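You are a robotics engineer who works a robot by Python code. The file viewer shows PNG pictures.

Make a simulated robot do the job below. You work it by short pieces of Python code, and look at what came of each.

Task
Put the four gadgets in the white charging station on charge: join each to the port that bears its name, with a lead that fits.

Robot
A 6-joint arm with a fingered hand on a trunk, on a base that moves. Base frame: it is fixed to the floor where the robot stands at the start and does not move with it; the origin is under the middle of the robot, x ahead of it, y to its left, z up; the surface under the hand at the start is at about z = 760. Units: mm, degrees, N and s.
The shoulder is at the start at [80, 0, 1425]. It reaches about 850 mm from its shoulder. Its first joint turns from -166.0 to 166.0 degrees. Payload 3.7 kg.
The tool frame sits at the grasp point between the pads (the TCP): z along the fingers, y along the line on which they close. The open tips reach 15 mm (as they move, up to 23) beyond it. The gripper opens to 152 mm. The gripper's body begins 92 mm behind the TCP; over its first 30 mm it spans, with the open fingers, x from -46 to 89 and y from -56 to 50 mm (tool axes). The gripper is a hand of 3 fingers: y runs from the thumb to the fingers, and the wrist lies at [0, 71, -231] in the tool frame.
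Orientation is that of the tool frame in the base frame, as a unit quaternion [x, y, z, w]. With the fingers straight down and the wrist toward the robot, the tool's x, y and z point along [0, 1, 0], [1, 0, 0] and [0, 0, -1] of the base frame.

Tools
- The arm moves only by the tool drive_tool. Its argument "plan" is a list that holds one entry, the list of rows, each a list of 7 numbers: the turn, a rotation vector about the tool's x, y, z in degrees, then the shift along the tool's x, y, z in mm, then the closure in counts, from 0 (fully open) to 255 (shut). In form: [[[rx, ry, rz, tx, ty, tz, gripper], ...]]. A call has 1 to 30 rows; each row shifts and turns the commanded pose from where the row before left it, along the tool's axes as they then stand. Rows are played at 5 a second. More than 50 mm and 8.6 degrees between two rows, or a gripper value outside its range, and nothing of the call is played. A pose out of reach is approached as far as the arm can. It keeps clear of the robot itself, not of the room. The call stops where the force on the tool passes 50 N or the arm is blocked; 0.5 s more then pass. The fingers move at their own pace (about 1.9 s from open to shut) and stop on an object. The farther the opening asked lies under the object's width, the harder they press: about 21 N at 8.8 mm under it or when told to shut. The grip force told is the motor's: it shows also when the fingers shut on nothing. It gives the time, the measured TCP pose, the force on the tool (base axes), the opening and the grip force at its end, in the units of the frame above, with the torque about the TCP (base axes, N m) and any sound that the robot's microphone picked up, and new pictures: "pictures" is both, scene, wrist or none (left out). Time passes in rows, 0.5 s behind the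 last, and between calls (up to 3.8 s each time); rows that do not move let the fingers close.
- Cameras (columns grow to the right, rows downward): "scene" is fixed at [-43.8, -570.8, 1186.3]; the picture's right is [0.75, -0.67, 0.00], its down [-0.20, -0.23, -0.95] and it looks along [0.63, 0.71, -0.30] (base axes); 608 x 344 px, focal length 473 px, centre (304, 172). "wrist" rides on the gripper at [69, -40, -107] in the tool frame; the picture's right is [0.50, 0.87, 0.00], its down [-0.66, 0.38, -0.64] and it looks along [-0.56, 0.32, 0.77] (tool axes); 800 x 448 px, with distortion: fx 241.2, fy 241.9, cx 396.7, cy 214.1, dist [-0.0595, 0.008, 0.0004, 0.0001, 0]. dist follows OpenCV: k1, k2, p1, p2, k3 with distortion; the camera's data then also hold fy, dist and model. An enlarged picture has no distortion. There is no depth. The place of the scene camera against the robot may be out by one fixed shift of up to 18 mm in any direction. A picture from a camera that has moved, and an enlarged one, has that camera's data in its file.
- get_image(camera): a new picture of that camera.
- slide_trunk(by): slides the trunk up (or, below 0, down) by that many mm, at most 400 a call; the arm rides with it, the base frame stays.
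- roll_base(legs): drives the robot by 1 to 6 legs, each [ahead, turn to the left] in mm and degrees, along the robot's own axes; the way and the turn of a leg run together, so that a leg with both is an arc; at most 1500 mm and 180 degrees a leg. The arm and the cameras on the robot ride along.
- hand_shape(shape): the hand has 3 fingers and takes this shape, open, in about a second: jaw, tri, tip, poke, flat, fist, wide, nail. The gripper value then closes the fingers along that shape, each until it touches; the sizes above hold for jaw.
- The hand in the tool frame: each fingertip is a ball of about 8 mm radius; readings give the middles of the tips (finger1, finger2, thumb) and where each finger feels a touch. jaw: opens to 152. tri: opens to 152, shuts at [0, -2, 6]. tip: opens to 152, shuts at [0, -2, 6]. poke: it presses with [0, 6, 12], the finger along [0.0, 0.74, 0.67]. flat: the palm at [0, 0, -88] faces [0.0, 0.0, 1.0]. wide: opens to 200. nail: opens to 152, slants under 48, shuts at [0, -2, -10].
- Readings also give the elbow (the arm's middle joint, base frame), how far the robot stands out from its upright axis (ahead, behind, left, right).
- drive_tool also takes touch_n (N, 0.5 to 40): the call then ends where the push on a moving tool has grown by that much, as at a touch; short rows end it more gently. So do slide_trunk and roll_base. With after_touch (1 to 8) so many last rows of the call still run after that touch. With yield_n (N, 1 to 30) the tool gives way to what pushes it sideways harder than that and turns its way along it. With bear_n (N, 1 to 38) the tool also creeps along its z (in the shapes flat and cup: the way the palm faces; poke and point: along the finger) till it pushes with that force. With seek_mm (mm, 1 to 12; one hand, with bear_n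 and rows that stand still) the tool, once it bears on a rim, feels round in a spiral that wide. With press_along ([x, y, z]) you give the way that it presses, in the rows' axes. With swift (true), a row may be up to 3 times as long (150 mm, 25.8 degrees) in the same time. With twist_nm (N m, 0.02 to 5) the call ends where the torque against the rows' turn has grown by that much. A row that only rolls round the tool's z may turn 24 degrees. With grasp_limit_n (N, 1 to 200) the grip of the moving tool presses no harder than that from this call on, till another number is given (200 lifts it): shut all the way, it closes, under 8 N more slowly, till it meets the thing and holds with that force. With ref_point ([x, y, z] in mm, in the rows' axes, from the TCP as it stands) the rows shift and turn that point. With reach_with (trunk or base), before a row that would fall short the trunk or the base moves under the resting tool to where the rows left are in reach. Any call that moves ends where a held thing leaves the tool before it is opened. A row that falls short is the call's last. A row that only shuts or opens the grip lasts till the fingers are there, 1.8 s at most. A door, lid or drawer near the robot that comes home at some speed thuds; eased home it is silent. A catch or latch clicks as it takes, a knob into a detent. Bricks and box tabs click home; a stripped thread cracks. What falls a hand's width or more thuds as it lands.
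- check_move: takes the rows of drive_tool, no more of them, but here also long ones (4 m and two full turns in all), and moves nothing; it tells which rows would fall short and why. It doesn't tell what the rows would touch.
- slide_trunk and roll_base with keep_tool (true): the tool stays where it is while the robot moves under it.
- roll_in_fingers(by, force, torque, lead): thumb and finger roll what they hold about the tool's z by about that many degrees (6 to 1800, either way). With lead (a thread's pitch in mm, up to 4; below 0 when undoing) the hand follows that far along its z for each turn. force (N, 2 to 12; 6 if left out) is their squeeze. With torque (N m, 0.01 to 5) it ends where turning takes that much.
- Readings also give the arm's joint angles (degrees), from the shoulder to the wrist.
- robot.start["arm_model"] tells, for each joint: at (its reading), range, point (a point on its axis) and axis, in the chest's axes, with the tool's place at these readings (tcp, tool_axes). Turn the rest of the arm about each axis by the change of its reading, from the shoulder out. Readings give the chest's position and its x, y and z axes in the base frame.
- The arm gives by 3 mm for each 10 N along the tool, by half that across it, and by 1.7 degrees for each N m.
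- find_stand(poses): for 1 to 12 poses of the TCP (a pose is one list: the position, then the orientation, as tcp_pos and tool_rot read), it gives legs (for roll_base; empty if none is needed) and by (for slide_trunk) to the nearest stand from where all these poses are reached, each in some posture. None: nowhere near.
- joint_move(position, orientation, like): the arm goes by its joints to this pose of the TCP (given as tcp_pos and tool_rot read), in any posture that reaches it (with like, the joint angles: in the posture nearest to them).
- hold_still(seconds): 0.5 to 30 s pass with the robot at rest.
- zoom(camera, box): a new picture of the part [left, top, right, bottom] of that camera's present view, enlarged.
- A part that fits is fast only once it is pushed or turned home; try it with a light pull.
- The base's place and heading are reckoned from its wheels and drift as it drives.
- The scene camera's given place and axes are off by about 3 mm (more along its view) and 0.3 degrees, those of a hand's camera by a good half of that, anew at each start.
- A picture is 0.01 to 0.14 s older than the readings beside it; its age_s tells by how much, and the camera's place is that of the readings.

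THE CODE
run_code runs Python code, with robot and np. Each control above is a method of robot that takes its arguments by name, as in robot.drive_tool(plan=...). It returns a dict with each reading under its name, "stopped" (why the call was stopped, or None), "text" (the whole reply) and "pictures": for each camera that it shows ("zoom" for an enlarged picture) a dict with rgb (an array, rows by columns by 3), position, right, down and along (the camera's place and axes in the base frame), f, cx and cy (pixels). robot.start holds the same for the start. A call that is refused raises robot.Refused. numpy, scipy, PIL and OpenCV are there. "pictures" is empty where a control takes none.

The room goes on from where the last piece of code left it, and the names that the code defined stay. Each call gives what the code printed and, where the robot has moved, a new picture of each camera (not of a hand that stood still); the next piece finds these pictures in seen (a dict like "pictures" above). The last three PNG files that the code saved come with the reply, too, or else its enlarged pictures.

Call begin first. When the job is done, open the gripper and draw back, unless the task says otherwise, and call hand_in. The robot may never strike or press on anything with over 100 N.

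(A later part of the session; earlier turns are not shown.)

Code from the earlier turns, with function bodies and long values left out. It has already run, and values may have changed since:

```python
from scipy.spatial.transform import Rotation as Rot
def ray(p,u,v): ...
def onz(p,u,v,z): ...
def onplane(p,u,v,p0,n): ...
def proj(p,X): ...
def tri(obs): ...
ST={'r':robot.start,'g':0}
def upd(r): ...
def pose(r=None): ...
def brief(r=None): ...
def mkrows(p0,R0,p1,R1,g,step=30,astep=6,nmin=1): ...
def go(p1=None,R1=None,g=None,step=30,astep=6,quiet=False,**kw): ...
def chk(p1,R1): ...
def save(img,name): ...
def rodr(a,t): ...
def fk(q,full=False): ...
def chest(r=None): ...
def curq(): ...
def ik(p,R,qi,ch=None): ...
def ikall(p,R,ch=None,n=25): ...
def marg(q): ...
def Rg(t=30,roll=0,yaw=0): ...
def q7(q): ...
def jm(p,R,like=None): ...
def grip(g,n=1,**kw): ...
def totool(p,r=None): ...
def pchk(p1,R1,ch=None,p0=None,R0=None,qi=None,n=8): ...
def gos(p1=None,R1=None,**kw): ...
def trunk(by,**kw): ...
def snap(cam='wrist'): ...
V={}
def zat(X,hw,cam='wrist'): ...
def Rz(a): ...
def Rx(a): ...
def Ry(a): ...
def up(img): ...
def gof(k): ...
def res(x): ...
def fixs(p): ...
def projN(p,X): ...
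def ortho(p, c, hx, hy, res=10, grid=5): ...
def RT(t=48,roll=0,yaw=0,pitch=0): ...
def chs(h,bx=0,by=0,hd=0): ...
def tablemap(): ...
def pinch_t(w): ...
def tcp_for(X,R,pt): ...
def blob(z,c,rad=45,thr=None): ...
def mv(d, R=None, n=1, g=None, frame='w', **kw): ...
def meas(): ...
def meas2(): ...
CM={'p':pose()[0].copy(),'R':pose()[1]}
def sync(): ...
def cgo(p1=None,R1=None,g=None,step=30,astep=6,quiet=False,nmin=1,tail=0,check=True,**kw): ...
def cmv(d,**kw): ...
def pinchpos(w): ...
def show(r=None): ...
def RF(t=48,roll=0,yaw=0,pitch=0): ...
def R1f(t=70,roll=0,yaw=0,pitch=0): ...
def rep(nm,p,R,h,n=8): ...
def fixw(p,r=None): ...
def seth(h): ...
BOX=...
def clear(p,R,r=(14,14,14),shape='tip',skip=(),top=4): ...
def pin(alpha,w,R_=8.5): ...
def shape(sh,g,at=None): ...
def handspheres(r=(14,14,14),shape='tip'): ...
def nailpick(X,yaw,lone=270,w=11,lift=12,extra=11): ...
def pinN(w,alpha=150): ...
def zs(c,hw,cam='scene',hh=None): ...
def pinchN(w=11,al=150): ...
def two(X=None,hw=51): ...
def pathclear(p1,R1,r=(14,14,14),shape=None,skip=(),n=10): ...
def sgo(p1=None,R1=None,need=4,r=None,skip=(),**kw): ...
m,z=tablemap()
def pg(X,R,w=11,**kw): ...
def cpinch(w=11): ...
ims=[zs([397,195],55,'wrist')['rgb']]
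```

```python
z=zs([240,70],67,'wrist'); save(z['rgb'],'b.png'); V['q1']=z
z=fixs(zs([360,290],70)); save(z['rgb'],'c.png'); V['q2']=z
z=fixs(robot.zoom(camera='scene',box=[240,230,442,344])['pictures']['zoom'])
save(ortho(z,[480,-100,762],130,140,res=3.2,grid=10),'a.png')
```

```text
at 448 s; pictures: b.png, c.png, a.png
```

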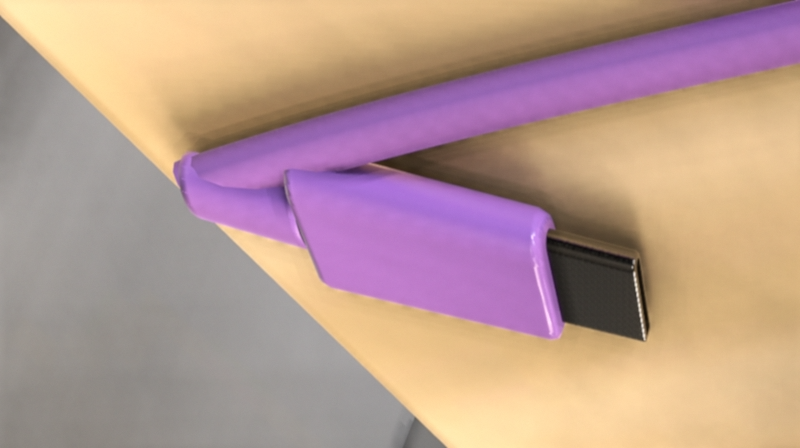

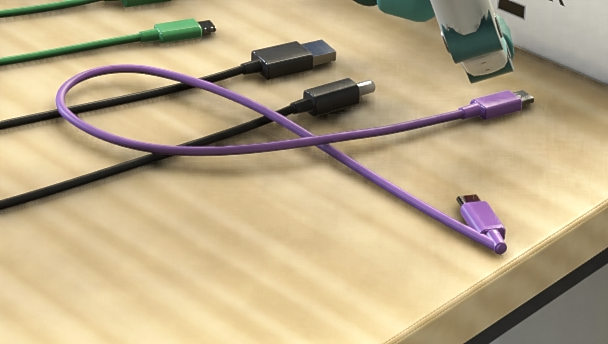

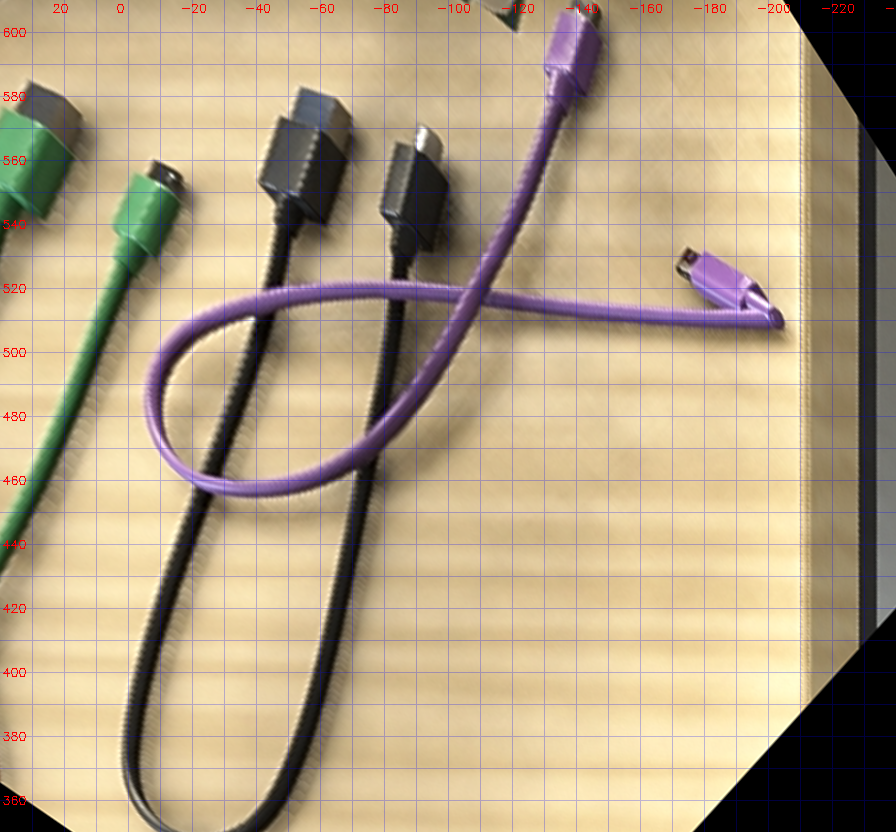

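```python
R1=Rg(0,0,30)   # finger2 points left... choose yaw so one finger is square to the cord
for yw in (-30,30,90):
    R=Rg(0,0,yw); print(yw,[R.apply([np.cos(np.radians(a)),np.sin(np.radians(a)),0]).round(2)[:2] for a in (30,150,270)],pchk([513,-143,800],R))
```

```text
-30 [array([-0.5 ,  0.87]), array([ 1., -0.]), array([-0.5 , -0.87])] (array([   9.91,   32.57,   70.64,  -40.97, -112.95,  -83.18]), np.float64(2.046704950732007), np.float64(4.195285055874844e-13))
30 [array([-1., -0.]), array([0.5 , 0.87]), array([ 0.5 , -0.87])] (array([  11.62,   20.19,   91.73,  -28.92,  -83.68, -135.75]), np.float64(12.525626759448159), np.float64(7.049725739938943e-11))
90 [array([-0.5 , -0.87]), array([-0.5 ,  0.87]), array([ 1., -0.])] (array([   7.69,   14.59,   96.45,   -9.23,  -69.5 , -172.  ]), np.float64(2.842170943040401e-14), np.float64(109.06579033389434))
at 448 s; pictures: none, as the robot has not moved
```

```python
seth(1290)
sgo([530,-143,800],Rg(0,0,-30))
z=zat([513,-150,762],110); save(ortho(z,[515,-150,762],45,65,res=6),'a.png')
print(nailpick([512.5,-146],-30,150,w=3.5,lift=15))
```

```text
z [509.2, -147.3, 760.2] F [-0.6, 0.4, 0.9] w 14.3 gf 0.0 tips [[13.5, 8.0, -10.6], [-13.1, 7.7, -10.4], [0.2, -15.9, -10.2]] touch None stopped in row 18: the force on the tool changed by as much as was asked; the commanded pose now lies on the row's line, as far along as the tool got
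z [509.2, -147.2, 760.1] F [-0.22, 0.16, 2.27] w 14.5 gf 0.1 tips [[13.5, 8.0, -10.6], [-13.1, 7.7, -10.4], [0.2, -15.9, -10.2]] touch None 
z [509.5, -147.7, 760.1] F [-0.74, 0.66, 3.07] w 6.5 gf 3.5 tips [[12.0, 7.4, -10.1], [-2.6, 1.9, -9.1], [-0.1, -14.4, -9.8]] touch None 
z [509.9, -146.0, 766.1] F [0.3, -0.1, -0.7] w 0.3 gf 0.0 tips [[10.4, 5.8, -9.3], [-3.6, 1.4, -8.9], [0.1, -9.7, -8.9]] touch None stopped in row 3: the held thing left the tool; the commanded pose is now the measured one
False
at 458 s; pictures: scene, wrist, a.png, pick.png
```

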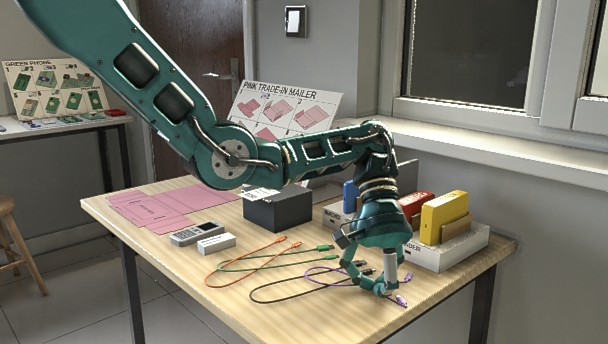

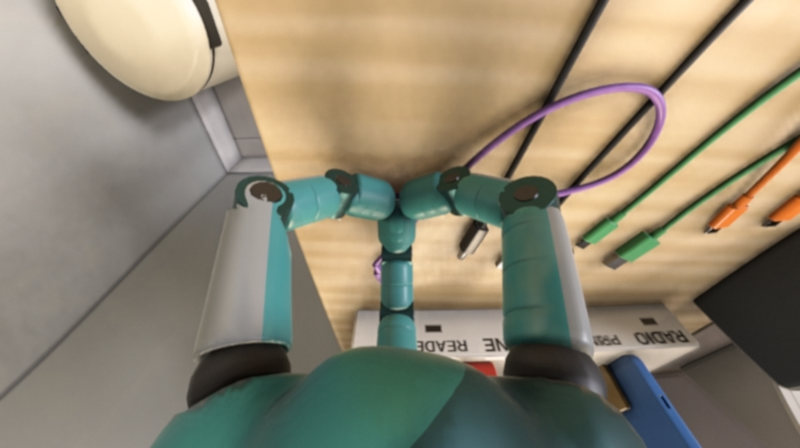

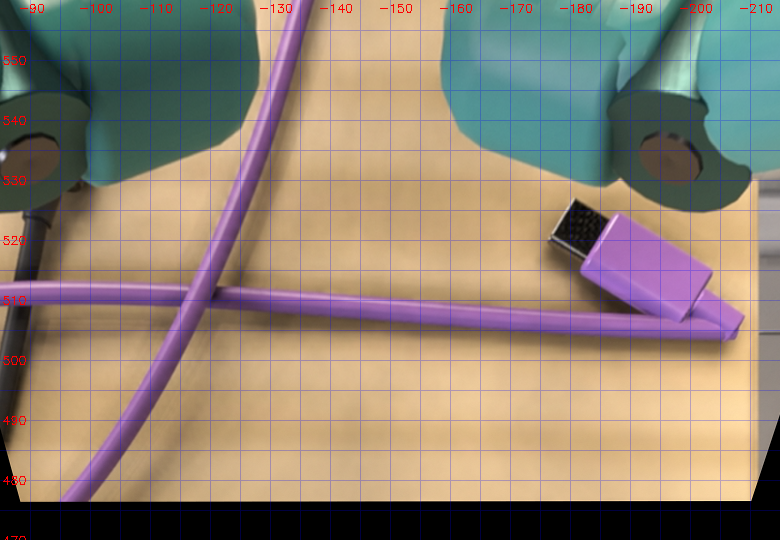

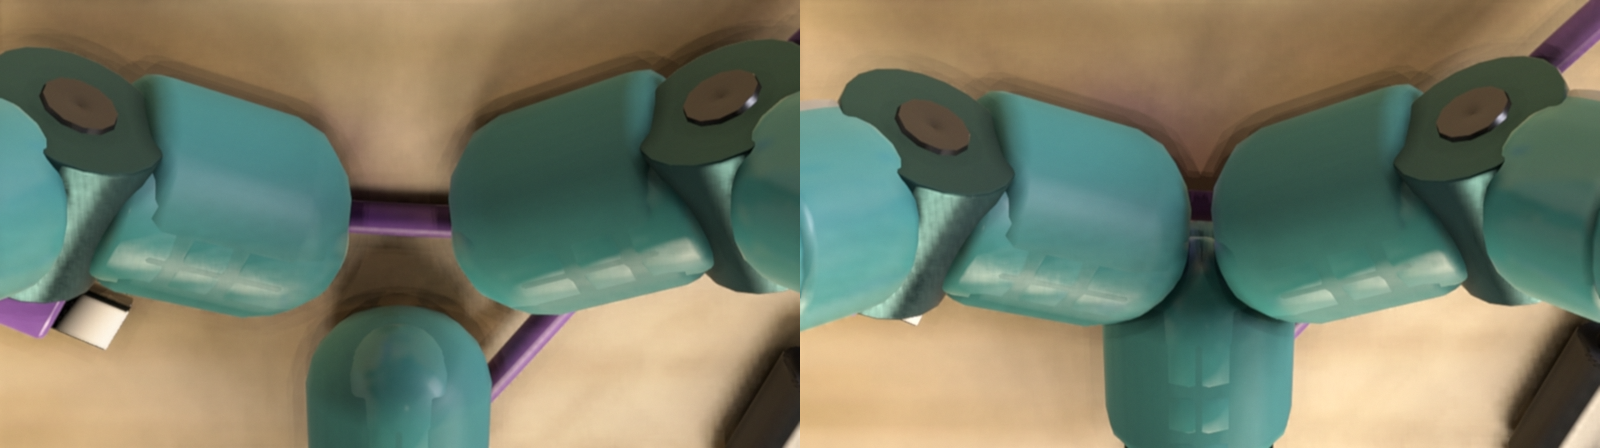

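```python
grip(225,3,grasp_limit_n=200); cmv([0,0,10],quiet=True)
print(nailpick([508,-148],-33,150,w=3.5,lift=15,extra=13))
```

```text
z [505.0, -148.5, 757.9] F [-0.8, 0.7, 2.2] w 16.6 gf 0.1 tips [[13.6, 7.8, -10.4], [-14.8, 8.4, -9.5], [0.2, -17.0, -10.5]] touch [[14.1, 7.0, -1.6], None, [-0.3, -16.4, -2.0]] stopped in row 20: the force on the tool changed by as much as was asked; the commanded pose now lies on the row's line, as far along as the tool got
z [504.8, -148.3, 757.7] F [0.6, -0.46, 2.26] w 16.9 gf 0.1 tips [[13.6, 7.8, -10.4], [-14.8, 8.4, -9.5], [0.2, -17.0, -10.5]] touch [[13.8, 8.5, -2.1], [-14.4, 7.8, -2.1], [1.3, -15.8, -1.7]] 
z [504.3, -148.1, 759.7] F [-0.52, 0.19, 3.74] w 0.2 gf 1.5 tips [[7.9, 4.3, -7.5], [-8.3, 5.7, -8.0], [-0.5, -8.5, -8.0]] touch [[7.3, 3.4, -0.6], [-7.9, 4.8, 0.2], [3.7, -4.1, -0.1]] 
z [504.7, -149.5, 772.6] F [-0.4, 0.0, 0.54] w 0.2 gf 4.7 tips [[7.9, 4.3, -7.5], [-8.3, 5.7, -8.0], [-0.5, -8.5, -8.0]] touch None 
False
at 469 s; pictures: scene, wrist, pick.png
```

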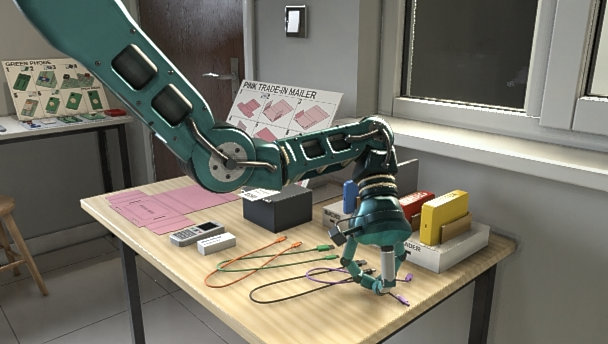

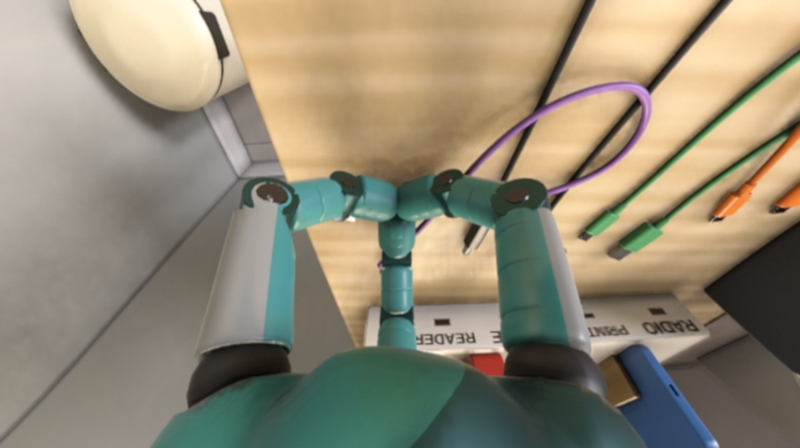

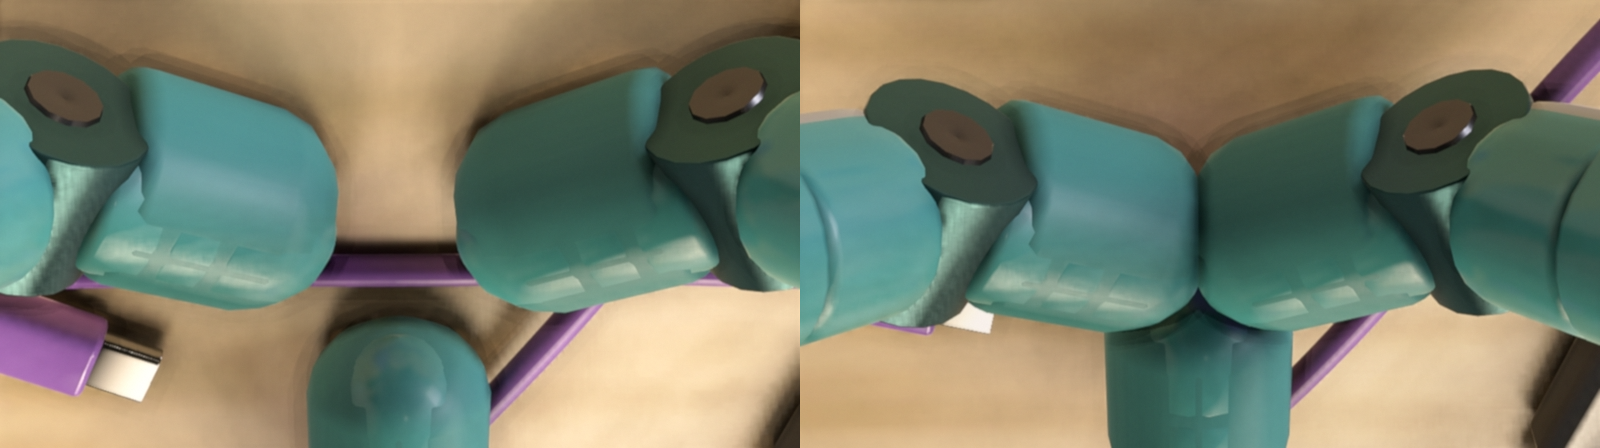

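```python
grip(225,3,grasp_limit_n=200)
r=cmv([0,0,-18],step=1.5,touch_n=2.5,quiet=True); show()
cmv([0,0,.5],quiet=True); grip(243,3); show()
cmv([-50,8,0],step=5,quiet=True); show()
grip(225,3); cmv([0,0,35],quiet=True)
z=zat([495,-180,762],130); save(ortho(z,[490,-165,762],55,65,res=6),'a.png'); z=zs([360,290],70); save(z['rgb'],'b.png')
```

```text
z [505.2, -149.4, 758.0] F [-0.2, -0.2, 0.5] w 17.9 gf 0.0 tips [[15.3, 9.4, -10.5], [-14.8, 8.9, -10.3], [-0.5, -17.2, -9.9]] touch [None, [-15.0, 9.1, -2.4], None] stopped in row 11: the force on the tool changed by as much as was asked; the commanded pose now lies on the row's line, as far along as the tool got
z [505.0, -149.6, 758.4] F [-0.39, 0.13, 0.97] w 7.7 gf 0.1 tips [[9.9, 5.9, -10.0], [-8.9, 4.7, -10.7], [-0.1, -12.0, -10.0]] touch None 
z [457.4, -141.1, 760.3] F [1.9, -0.7, 2.5] w 7.6 gf 0.1 tips [[9.9, 5.9, -10.0], [-10.5, 6.5, -10.6], [-0.1, -12.0, -10.0]] touch None 
Traceback (most recent call last):
  File "code84", line 6, in <module>
    grip(225,3); cmv([0,0,35],quiet=True)
                 ~~~^^^^^^^^^^^^^^^^^^^^^
  File "code28", line 20, in cmv
    def cmv(d,**kw): return cgo(CM['p']+np.array(d,float),**kw)
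                            ~~~^^^^^^^^^^^^^^^^^^^^^^^^^^^^^^^^
  File "code28", line 10, in cgo
    if me>0.5 or mm<0.5: raise Exception(f'unreachable {q} {mm} {me}')
                         ^^^^^^^^^^^^^^^^^^^^^^^^^^^^^^^^^^^^^^^^^^^^^
Exception: unreachable [  11.31   21.74   83.68  -41.38 -115.    -83.36] 1.4210854715202004e-14 3.910901939504852
at 479 s; pictures: scene, wrist
```

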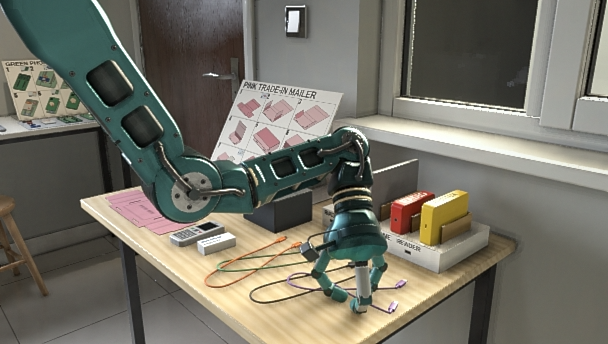

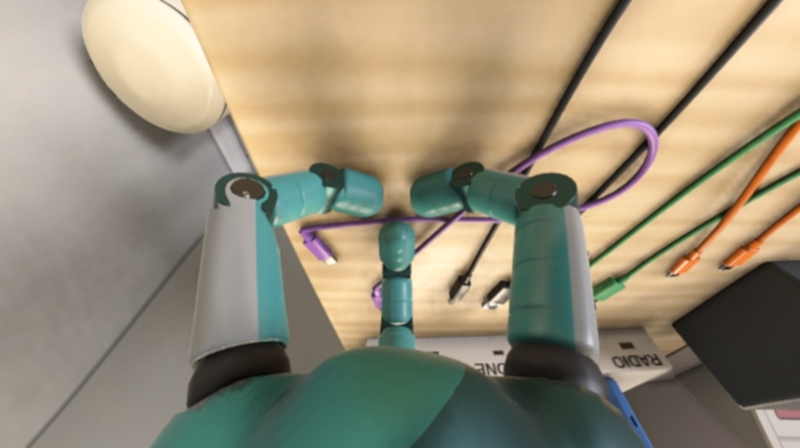

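```python
r=upd(robot.slide_trunk(by=40.)); sync()
z=zat([495,-180,762],130); save(ortho(z,[490,-165,762],55,65,res=6),'a.png'); z=zs([360,290],70); save(z['rgb'],'b.png')
```

```text
at 480 s; pictures: scene, wrist, a.png, b.png
```

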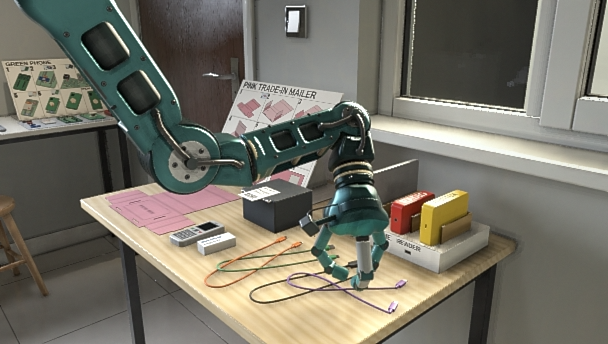

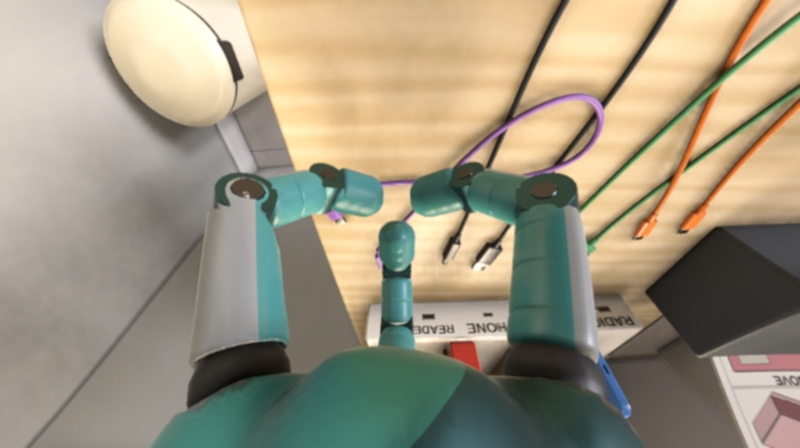

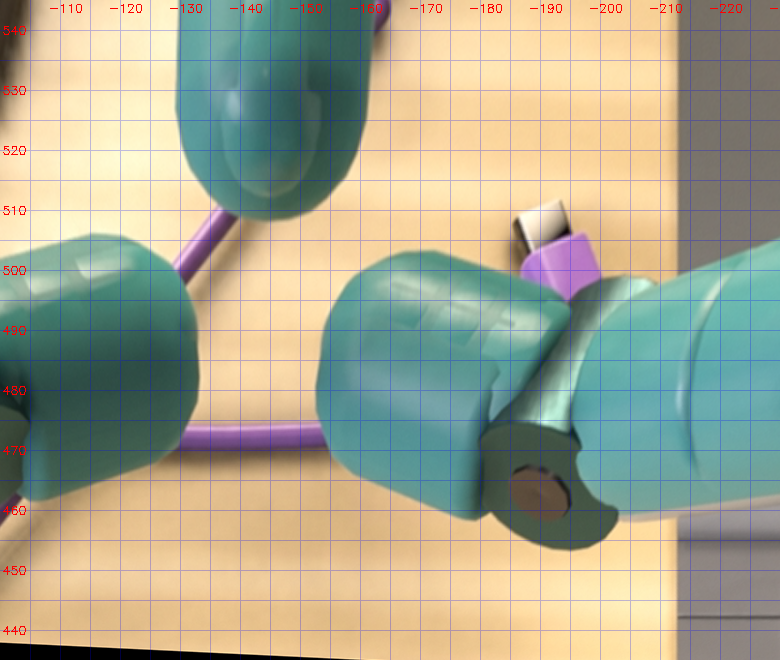

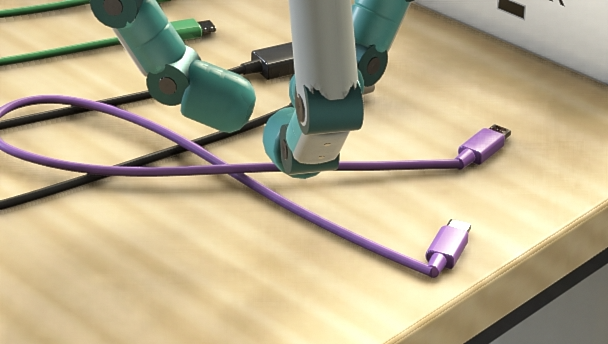

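```python
R1=Rg(0,0,64)
print(pchk([495,-200,790],R1))
sgo([495,-200,790],R1,g=205,tail=2)
z=zat([495,-196,762],100); save(ortho(z,[490,-195,763],35,45,res=8),'a.png')
```

```text
(array([  22.4 ,   15.45,   84.13,   -6.55,  -59.6 , -172.  ]), np.float64(2.842170943040401e-14), np.float64(23.69762872223918))
Traceback (most recent call last):
  File "code86", line 4, in <module>
    sgo([495,-200,790],R1,g=205,tail=2)
    ~~~^^^^^^^^^^^^^^^^^^^^^^^^^^^^^^^^
  File "code64", line 13, in sgo
    return cgo(p1,R1,**kw)
  File "code28", line 10, in cgo
    if me>0.5 or mm<0.5: raise Exception(f'unreachable {q} {mm} {me}')
                         ^^^^^^^^^^^^^^^^^^^^^^^^^^^^^^^^^^^^^^^^^^^^^
Exception: unreachable [  22.4    15.45   84.13   -6.55  -59.6  -172.  ] 2.842170943040401e-14 23.69762872223918
at 480 s; pictures: none, as the robot has not moved
```

```python
R1=Rg(0,0,-36)
seth(1310)
sgo([497,-200,785],R1,g=205,tail=2)
z=zat([495,-196,762],100); save(ortho(z,[490,-195,763],35,45,res=8),'a.png')
```

```text
at 482 s; pictures: scene, wrist, a.png
```

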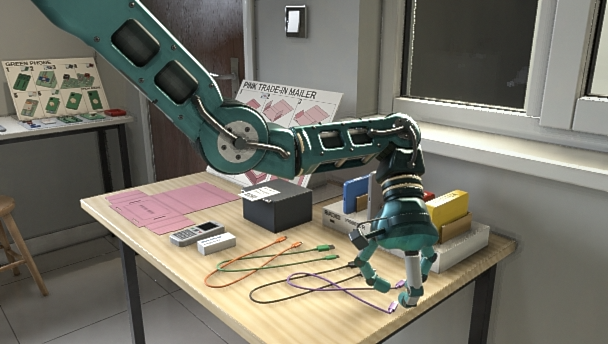

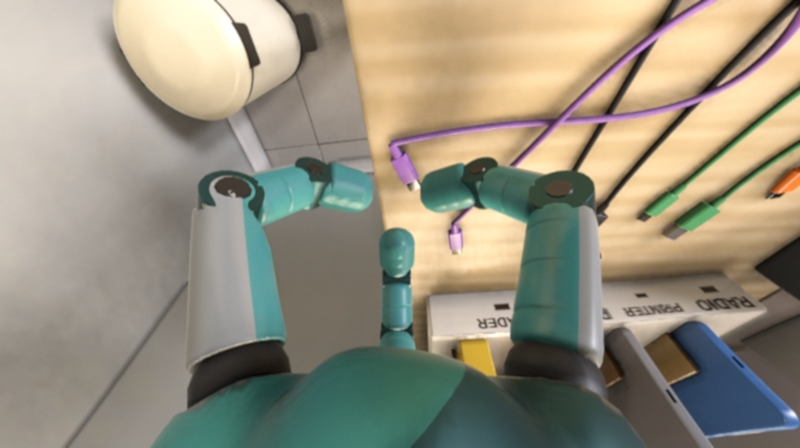

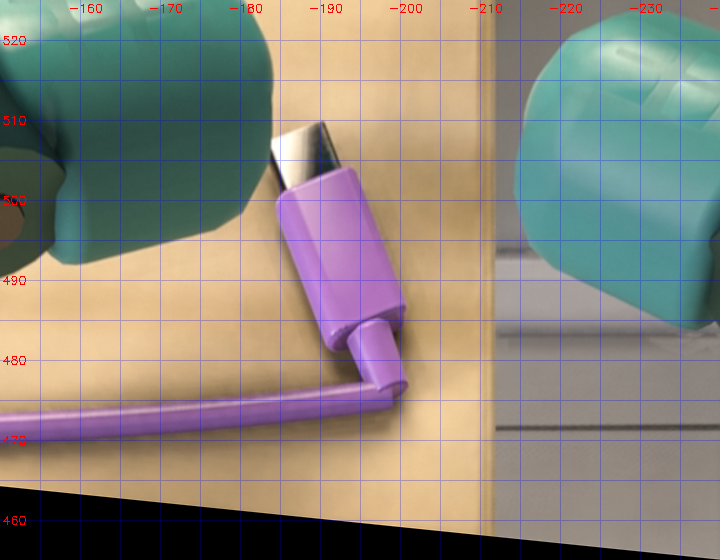

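```python
ok=nailpick([493.5,-193],-39,30); print(ok)
if ok:
    sgo([520,-180,775],Rg(0,0,-75),step=8,astep=4,tail=2,need=2); show()
    z=zs([370,280],70); save(z['rgb'],'b.png')
```

```text
z [495.9, -196.6, 758.0] F [0.5, -0.8, 1.6] w 22.0 gf 0.0 tips [[15.6, 10.0, -10.2], [-17.2, 9.9, -9.5], [0.0, -19.5, -10.3]] touch [[16.9, 9.7, -2.5], None, None] stopped in row 20: the force on the tool changed by as much as was asked; the commanded pose now lies on the row's line, as far along as the tool got
z [495.9, -196.6, 757.9] F [-0.26, 0.33, 2.28] w 22.1 gf 0.0 tips [[17.7, 10.4, -10.8], [-17.2, 9.9, -9.5], [0.0, -19.5, -10.3]] touch [[16.7, 10.3, -1.6], [-17.1, 10.2, -1.9], [-0.5, -19.4, -2.5]] 
z [494.3, -199.1, 758.8] F [-0.33, -0.7, 3.81] w 8.9 gf 5.6 tips [[15.4, 9.6, -10.0], [-13.5, 7.4, -9.4], [0.0, -9.3, -9.1]] touch [[9.9, 4.9, -5.9], None, [4.2, -7.0, -4.2]] 
z [496.8, -196.7, 768.8] F [-0.03, -0.11, 0.17] w 9.7 gf 3.5 tips [[13.3, 7.3, -10.6], [-11.5, 7.0, -11.4], [-0.3, -9.7, -9.2]] touch [[9.5, 3.9, -5.8], [-5.6, 9.3, -5.0], [4.9, -6.3, -3.8]] 
True
Traceback (most recent call last):
  File "code88", line 4, in <module>
    sgo([520,-180,775],Rg(0,0,-75),step=8,astep=4,tail=2,need=2); show()
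    ~~~^^^^^^^^^^^^^^^^^^^^^^^^^^^^^^^^^^^^^^^^^^^^^^^^^^^^^^^^^
  File "code64", line 13, in sgo
    return cgo(p1,R1,**kw)
  File "code28", line 10, in cgo
    if me>0.5 or mm<0.5: raise Exception(f'unreachable {q} {mm} {me}')
                         ^^^^^^^^^^^^^^^^^^^^^^^^^^^^^^^^^^^^^^^^^^^^^
Exception: unreachable [  17.59   54.25   13.5   -20.7  -101.4   -30.49] 10.566969766570722 6.878344911720008
at 491 s; pictures: scene, wrist, pick.png
```

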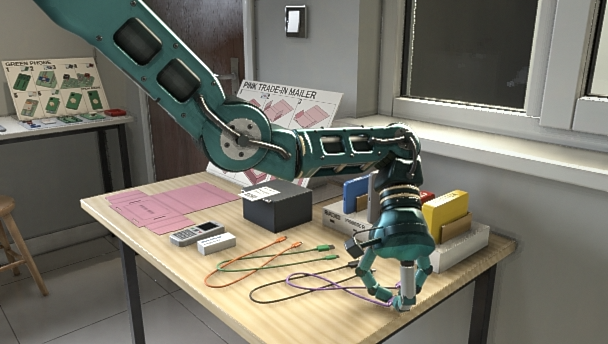

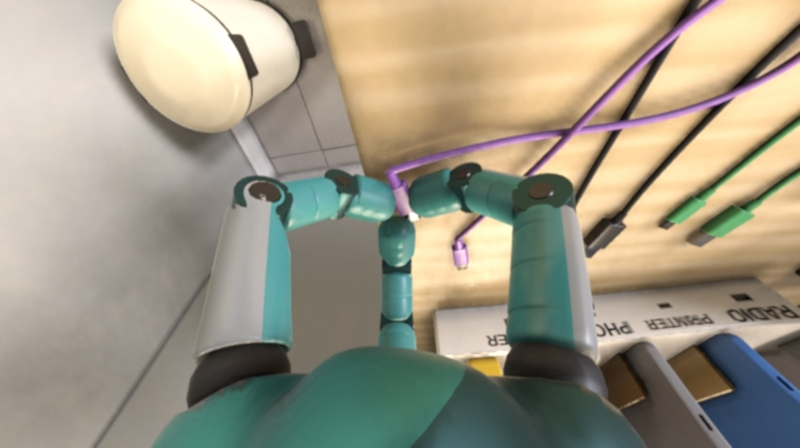

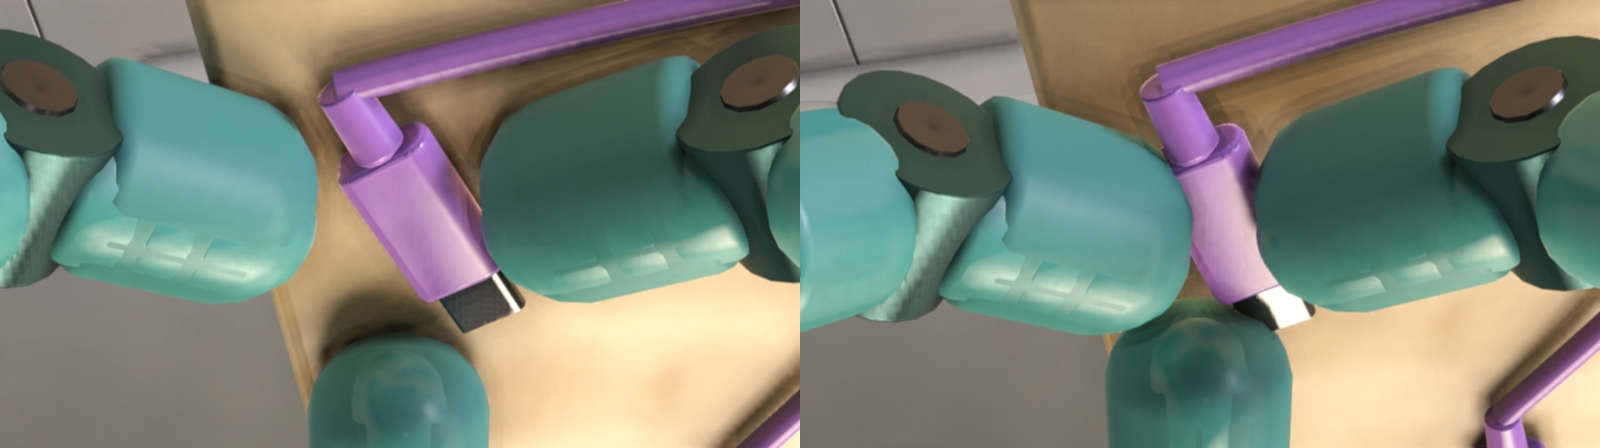

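```python
seth(1275)
sgo([495,-185,772],Rg(0,0,-72),step=8,astep=4,tail=2,need=2); show()
r=cmv([0,0,-16],step=1.5,touch_n=2,quiet=True); show()
grip(212,3); cmv([0,0,14],quiet=True); r=upd(robot.slide_trunk(by=20.)); sync()
R1=Rg(0,0,45); sgo([495,-185,790],R1,g=205,astep=8,tail=2)
z=zat([495,-180,762],100); save(ortho(z,[495,-180,763],35,45,res=8),'a.png')
```

```text
Traceback (most recent call last):
  File "code89", line 3, in <module>
    sgo([495,-185,772],Rg(0,0,-72),step=8,astep=4,tail=2,need=2); show()
    ~~~^^^^^^^^^^^^^^^^^^^^^^^^^^^^^^^^^^^^^^^^^^^^^^^^^^^^^^^^^
  File "code64", line 13, in sgo
    return cgo(p1,R1,**kw)
  File "code28", line 10, in cgo
    if me>0.5 or mm<0.5: raise Exception(f'unreachable {q} {mm} {me}')
                         ^^^^^^^^^^^^^^^^^^^^^^^^^^^^^^^^^^^^^^^^^^^^^
Exception: unreachable [  18.89   45.5    37.01  -25.25 -115.    -41.25] 1.4210854715202004e-14 13.984792428310243
at 492 s; pictures: scene, wrist
```

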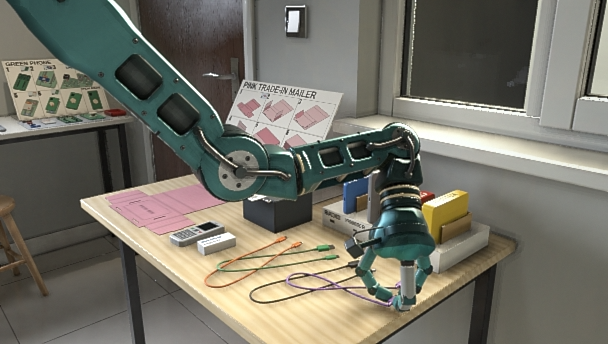

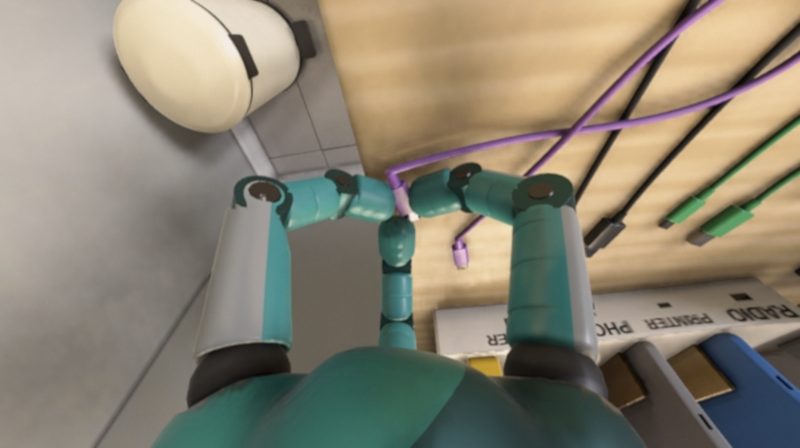

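```python
def curh(): return ST['r']['chest position'][2]
def armclear(q,h):
    a,B,pts=fk(q,True); pts=pts+[0,0,h]; lo,hi=np.array(BOX['table'][0]),np.array(BOX['table'][1]); m=1e9
    for s_ in np.linspace(0,1,6):
        c=pts[2]*(1-s_)+pts[4]*s_
        for b in ('table','box','grey','yellow'):
            lo,hi=map(np.array,BOX[b]); m=min(m,np.linalg.norm(np.maximum(np.maximum(lo-c,c-hi),0))-62)
    return m
def score(p1,R1,h,p0=None,R0=None):
    if p0 is None: p0,R0=CM['p'],CM['R']
    q,e=ik(p0,R0,curq(),chs(h)); mm=min(marg(q),q[2]-20) if e<.5 else -e
    rv=(R0.inv()*R1).as_rotvec()
    for s_ in np.linspace(0,1,6)[1:]:
        q,e=ik(p0+(np.array(p1)-p0)*s_,R0*Rot.from_rotvec(rv*s_),q,chs(h))
        mm=min(mm,min(marg(q),q[2]-16,armclear(q,h)) if e<.5 else -e)
    return mm
def ago(p1=None,R1=None,**kw):
    p1=CM['p'] if p1 is None else np.array(p1,float); R1=CM['R'] if R1 is None else R1
    h=curh(); s0=score(p1,R1,h)
    if s0<3:
        c=[(min(score(p1,R1,hh),12)-abs(hh-h)*.01,hh) for hh in np.arange(1160,1471,22)]; b=max(c)
        if b[0]<.3 and s0<.5: raise Exception(f'no trunk height {b} {s0}')
        if b[0]>s0:
            keep=dict(CM); seth(b[1]); CM.update(keep) if np.linalg.norm(CM['p']-keep['p'])<3 else None; print('trunk ->',round(curh()))
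    return sgo(p1,R1,**kw)
ago([495,-185,772],Rg(0,0,-62),step=8,astep=4,tail=2,need=2); show()
r=cmv([0,0,-16],step=1.5,touch_n=2,quiet=True); show()
grip(212,3); cmv([0,0,14],quiet=True)
ago([495,-185,790],Rg(0,0,-30)); R1=Rg(0,0,50); ago([495,-185,790],R1,g=205,astep=8,tail=2)
z=zat([495,-180,762],100); save(ortho(z,[495,-180,763],35,45,res=8),'a.png')
```

```text
trunk -> 1335
z [493.5, -185.9, 772.9] F [-0.1, -0.08, -0.03] w 9.0 gf 3.4 tips [[13.3, 7.3, -10.6], [-11.5, 7.0, -11.4], [-0.3, -9.7, -9.2]] touch [[9.9, 4.2, -4.4], [-4.9, 9.6, -5.5], [4.8, -5.2, -4.3]] 
Traceback (most recent call last):
  File "code90", line 28, in <module>
    r=cmv([0,0,-16],step=1.5,touch_n=2,quiet=True); show()
  File "code28", line 20, in cmv
    def cmv(d,**kw): return cgo(CM['p']+np.array(d,float),**kw)
                            ~~~^^^^^^^^^^^^^^^^^^^^^^^^^^^^^^^^
  File "code28", line 10, in cgo
    if me>0.5 or mm<0.5: raise Exception(f'unreachable {q} {mm} {me}')
                         ^^^^^^^^^^^^^^^^^^^^^^^^^^^^^^^^^^^^^^^^^^^^^
Exception: unreachable [ 17.5   49.29  13.5  -27.32 -92.62 -39.36] 11.497301078435113 2.4056223999435704
at 496 s; pictures: scene, wrist
```

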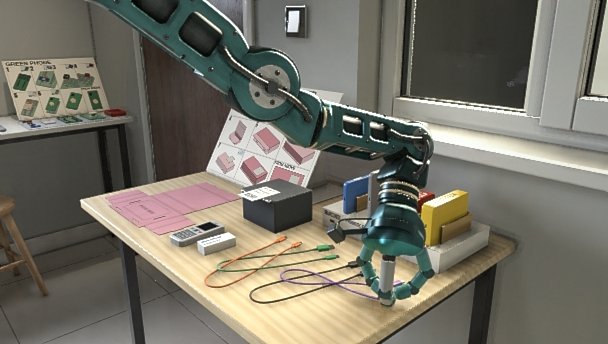

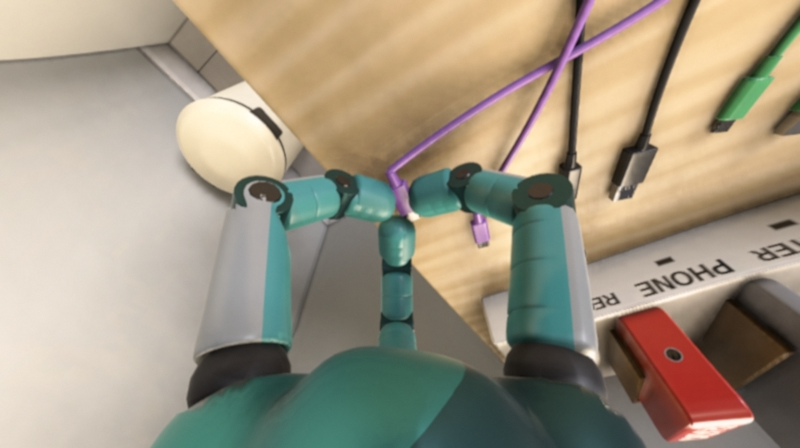

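```python
seth(1310); r=cmv([0,0,-16],step=1.5,touch_n=2,quiet=True); show()
grip(212,3); cmv([0,0,14],quiet=True)
ago([495,-185,790],Rg(0,0,-30)); R1=Rg(0,0,50); ago([495,-185,790],R1,g=205,astep=8,tail=2)
z=zat([495,-180,762],100); save(ortho(z,[495,-180,763],35,45,res=8),'a.png')
```

```text
z [494.8, -185.5, 758.2] F [0.6, -0.7, 0.6] w 9.7 gf 4.2 tips [[13.3, 7.3, -10.6], [-12.1, 6.0, -10.5], [-0.3, -9.7, -9.2]] touch [[10.9, 3.5, -4.5], [-5.3, 8.4, -6.6], [5.2, -6.1, -5.6]] stopped in row 11: the force on the tool changed by as much as was asked; the commanded pose now lies on the row's line, as far along as the tool got
at 507 s; pictures: scene, wrist, a.png
```

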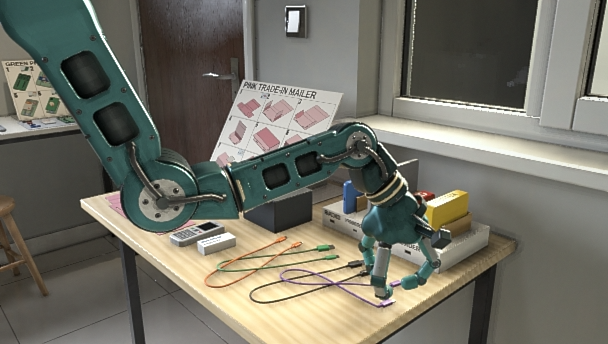

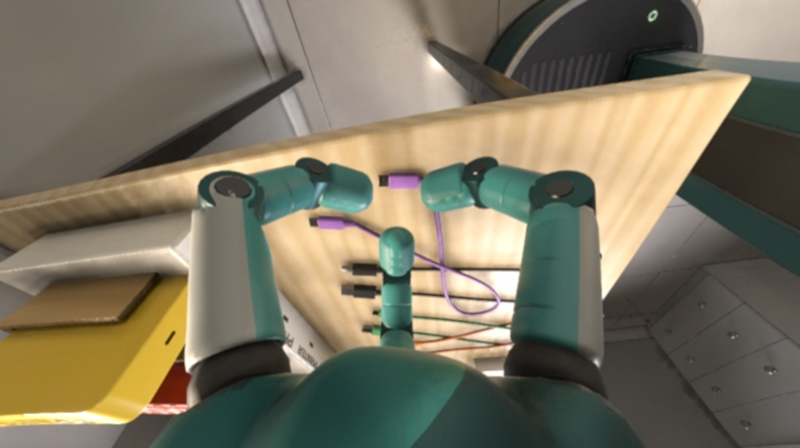

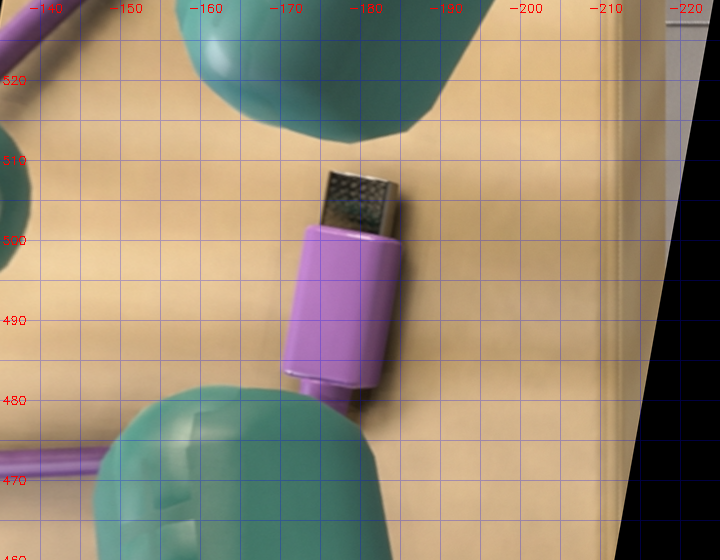

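```python
ok=nailpick([492,-178],50,150); print(ok)
if ok:
    ago([478,-195,772],Rg(0,0,-30),step=8,astep=4,tail=2,need=2); show()
    z=zs([370,290],70); save(z['rgb'],'b.png')
```

```text
z [489.9, -182.0, 758.5] F [-0.5, 0.4, 0.0] w 21.7 gf 0.1 tips [[16.5, 9.5, -10.3], [-17.6, 10.3, -9.8], [0.8, -19.1, -9.9]] touch None stopped in row 21: the force on the tool changed by as much as was asked; the commanded pose now lies on the row's line, as far along as the tool got
z [490.0, -182.0, 758.3] F [-0.13, 0.23, 2.77] w 21.9 gf 0.0 tips [[16.5, 9.5, -10.3], [-17.6, 10.3, -9.8], [0.8, -19.1, -9.9]] touch [[16.8, 10.5, -2.1], [-16.7, 9.8, -1.6], [-0.1, -18.7, -1.0]] 
z [490.3, -181.6, 758.8] F [-0.27, 0.13, 2.87] w 13.4 gf 5.6 tips [[12.7, 6.1, -11.0], [-13.1, 6.8, -11.3], [0.0, -12.2, -10.8]] touch [[7.1, 5.6, -5.7], [-9.0, 4.7, -5.3], [-4.4, -8.4, -5.3]] 
z [490.0, -181.5, 768.7] F [0.34, 0.04, 0.01] w 13.4 gf 4.1 tips [[12.7, 6.1, -11.0], [-13.1, 6.8, -11.3], [0.0, -12.2, -10.8]] touch [[6.4, 5.8, -6.1], [-8.6, 3.2, -5.4], [-5.1, -8.1, -4.9]] 
True
z [478.5, -195.2, 771.4] F [0.09, -0.11, -0.19] w 13.0 gf 5.0 tips [[12.7, 6.1, -11.0], [-13.1, 6.8, -11.3], [0.0, -12.2, -10.8]] touch [[5.8, 6.0, -5.1], [-9.5, 2.3, -5.7], [-4.7, -8.3, -6.0]]
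at 520 s; pictures: scene, wrist, pick.png, b.png
```

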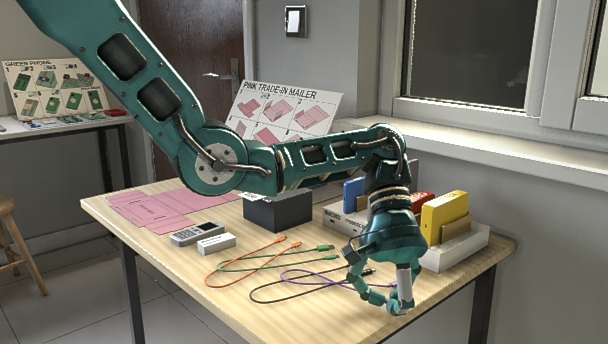

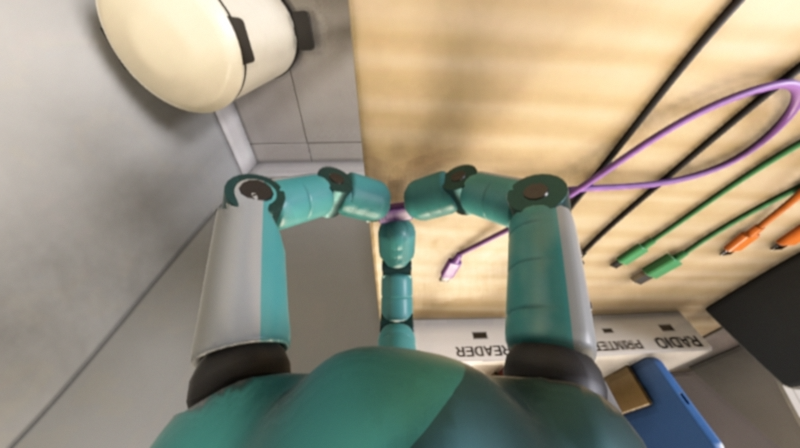

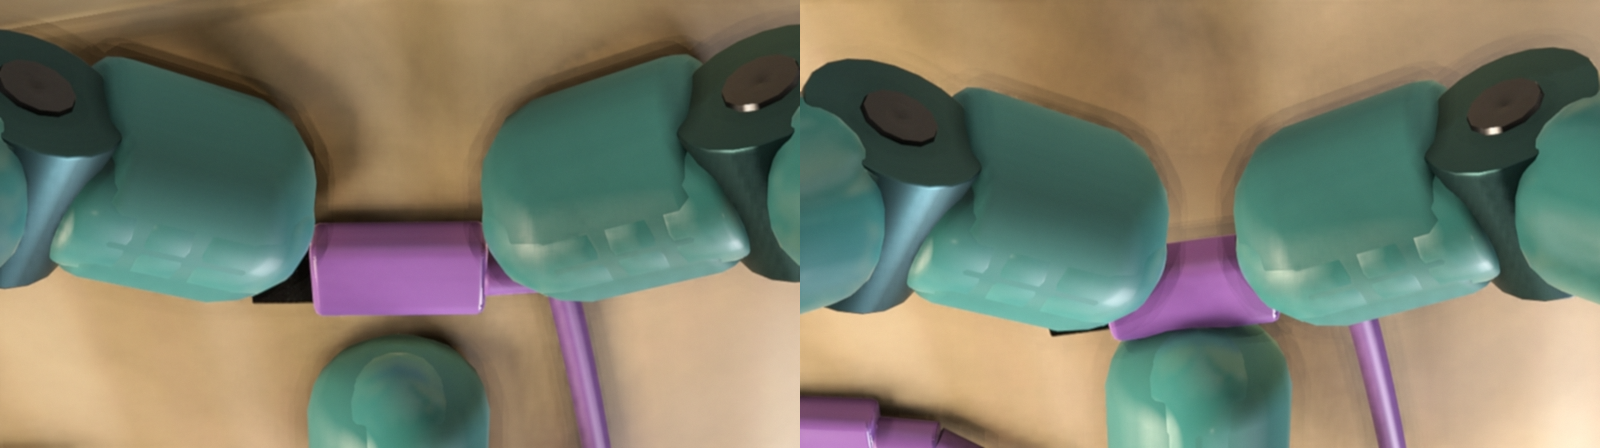

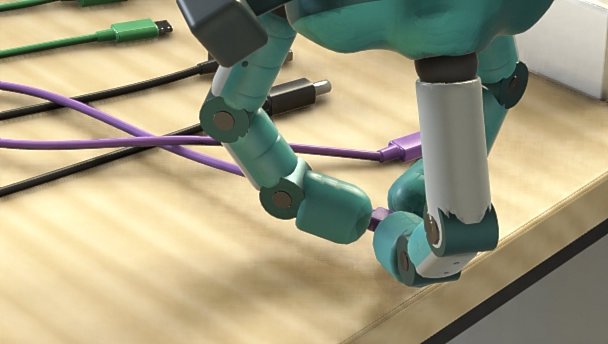

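```python
ago([480,-257,764],Rg(0,0,-30),step=6,need=1); cmv([0,0,-3],quiet=True); show()
grip(195,5); cmv([0,0,22],quiet=True,step=8)
V['h1']=zat([483,-252,750],80); V['h3']=fixs(zs([410,320],51))
```

```text
z [480.0, -257.7, 759.4] F [0.6, -0.6, -0.3] w 12.5 gf 4.9 tips [[12.0, 7.2, -10.3], [-13.1, 6.8, -11.3], [0.0, -12.2, -10.8]] touch [[5.9, 5.9, -5.0], [-9.5, 1.8, -5.7], [-5.3, -9.8, -6.0]]
at 527 s; pictures: scene, wrist, 653_zoom.png, 654_zoom.png
```

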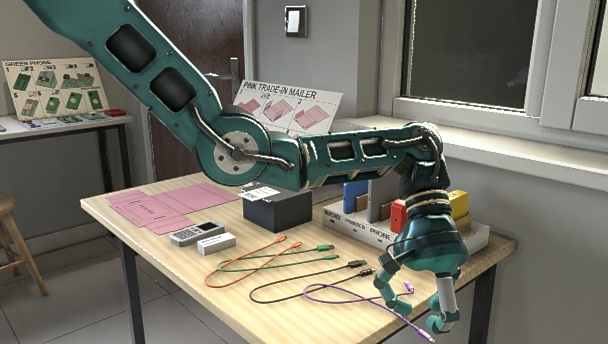

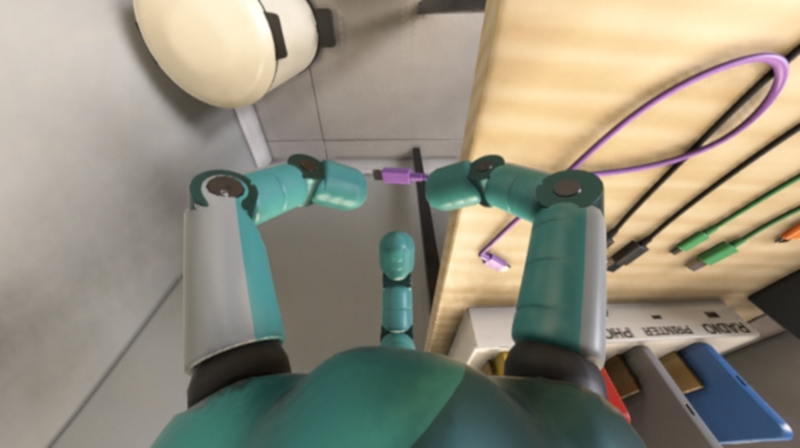

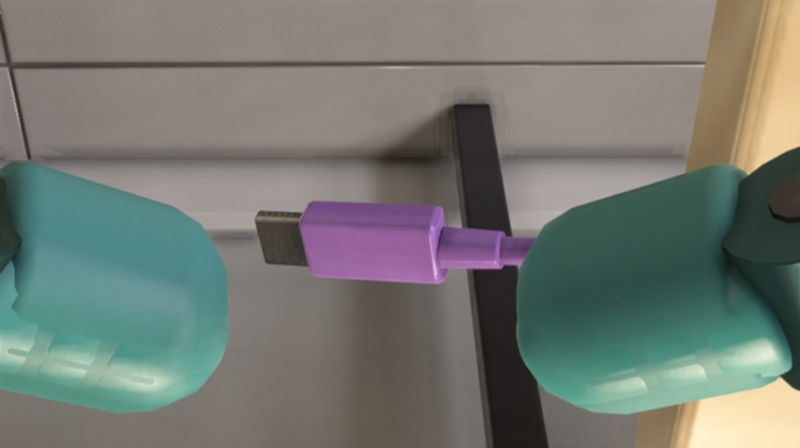

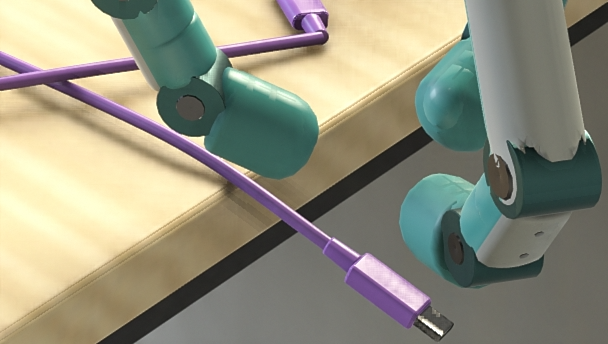

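```python
def axis2(oa,ob):
    A,ea=tri(oa);B,eb=tri(ob);d=B-A;L=np.linalg.norm(d);d=d/L
    yw,pt=np.degrees(np.arctan2(d[1],d[0])),np.degrees(np.arcsin(d[2]))
    print('A',A,ea,'B',B,eb,'L',round(L,1),'yaw',round(yw,1),'pitch',round(pt,1)); return A,d,yw,pt
A,d,yw,pt=axis2([(V['h1'],500,249),(V['h3'],329,246)],[(V['h1'],261,238),(V['h3'],448,329)])
Xp=A+13*d
for t in (45,55,65):
    for nm,f,al in (('T2',RT,150),('T1',R1f,30)):
        R=f(t,0,yw,pt); p=Xp-R.apply(pin(al,11,7.5)); 
        print(t,nm,clear(p,R,(19,19,19),'tip',top=2),[(h,[q.round().astype(int).tolist() for q in ikall(p,R,chs(h),4)]) for h in (1300,1220)])
```

```text
A [ 481.88 -239.74  758.25] [0.58 0.58] B [ 486.35 -271.22  748.98] [1.1 1.1] L 33.1 yaw -81.9 pitch -16.3
45 T2 [(6.3, 'table', 'f11'), (14.1, 'table', 'th1')] [(1300, []), (1220, [])]
45 T1 [(6.3, 'table', 'th1'), (14.1, 'table', 'f21')] [(1300, []), (1220, [])]
55 T2 [(0.9, 'table', 'f11'), (7.6, 'table', 'th1')] [(1300, [[16, 32, 52, -28, -109, 14]]), (1220, [])]
55 T1 [(0.9, 'table', 'th1'), (7.6, 'table', 'f21')] [(1300, [[24, 10, 87, 7, -60, 104]]), (1220, [[24, 12, 102, 6, -77, 106]])]
65 T2 [(-3.7, 'table', 'f11'), (-3.6, 'table', 'cam')] [(1300, [[12, 30, 50, -34, -105, 23]]), (1220, [])]
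65 T1 [(-3.7, 'table', 'th1'), (0.5, 'table', 'th2')] [(1300, [[19, 7, 85, -5, -51, 109]]), (1220, [[19, 8, 102, -4, -68, 108]])]
at 527 s; pictures: none, as the robot has not moved
```

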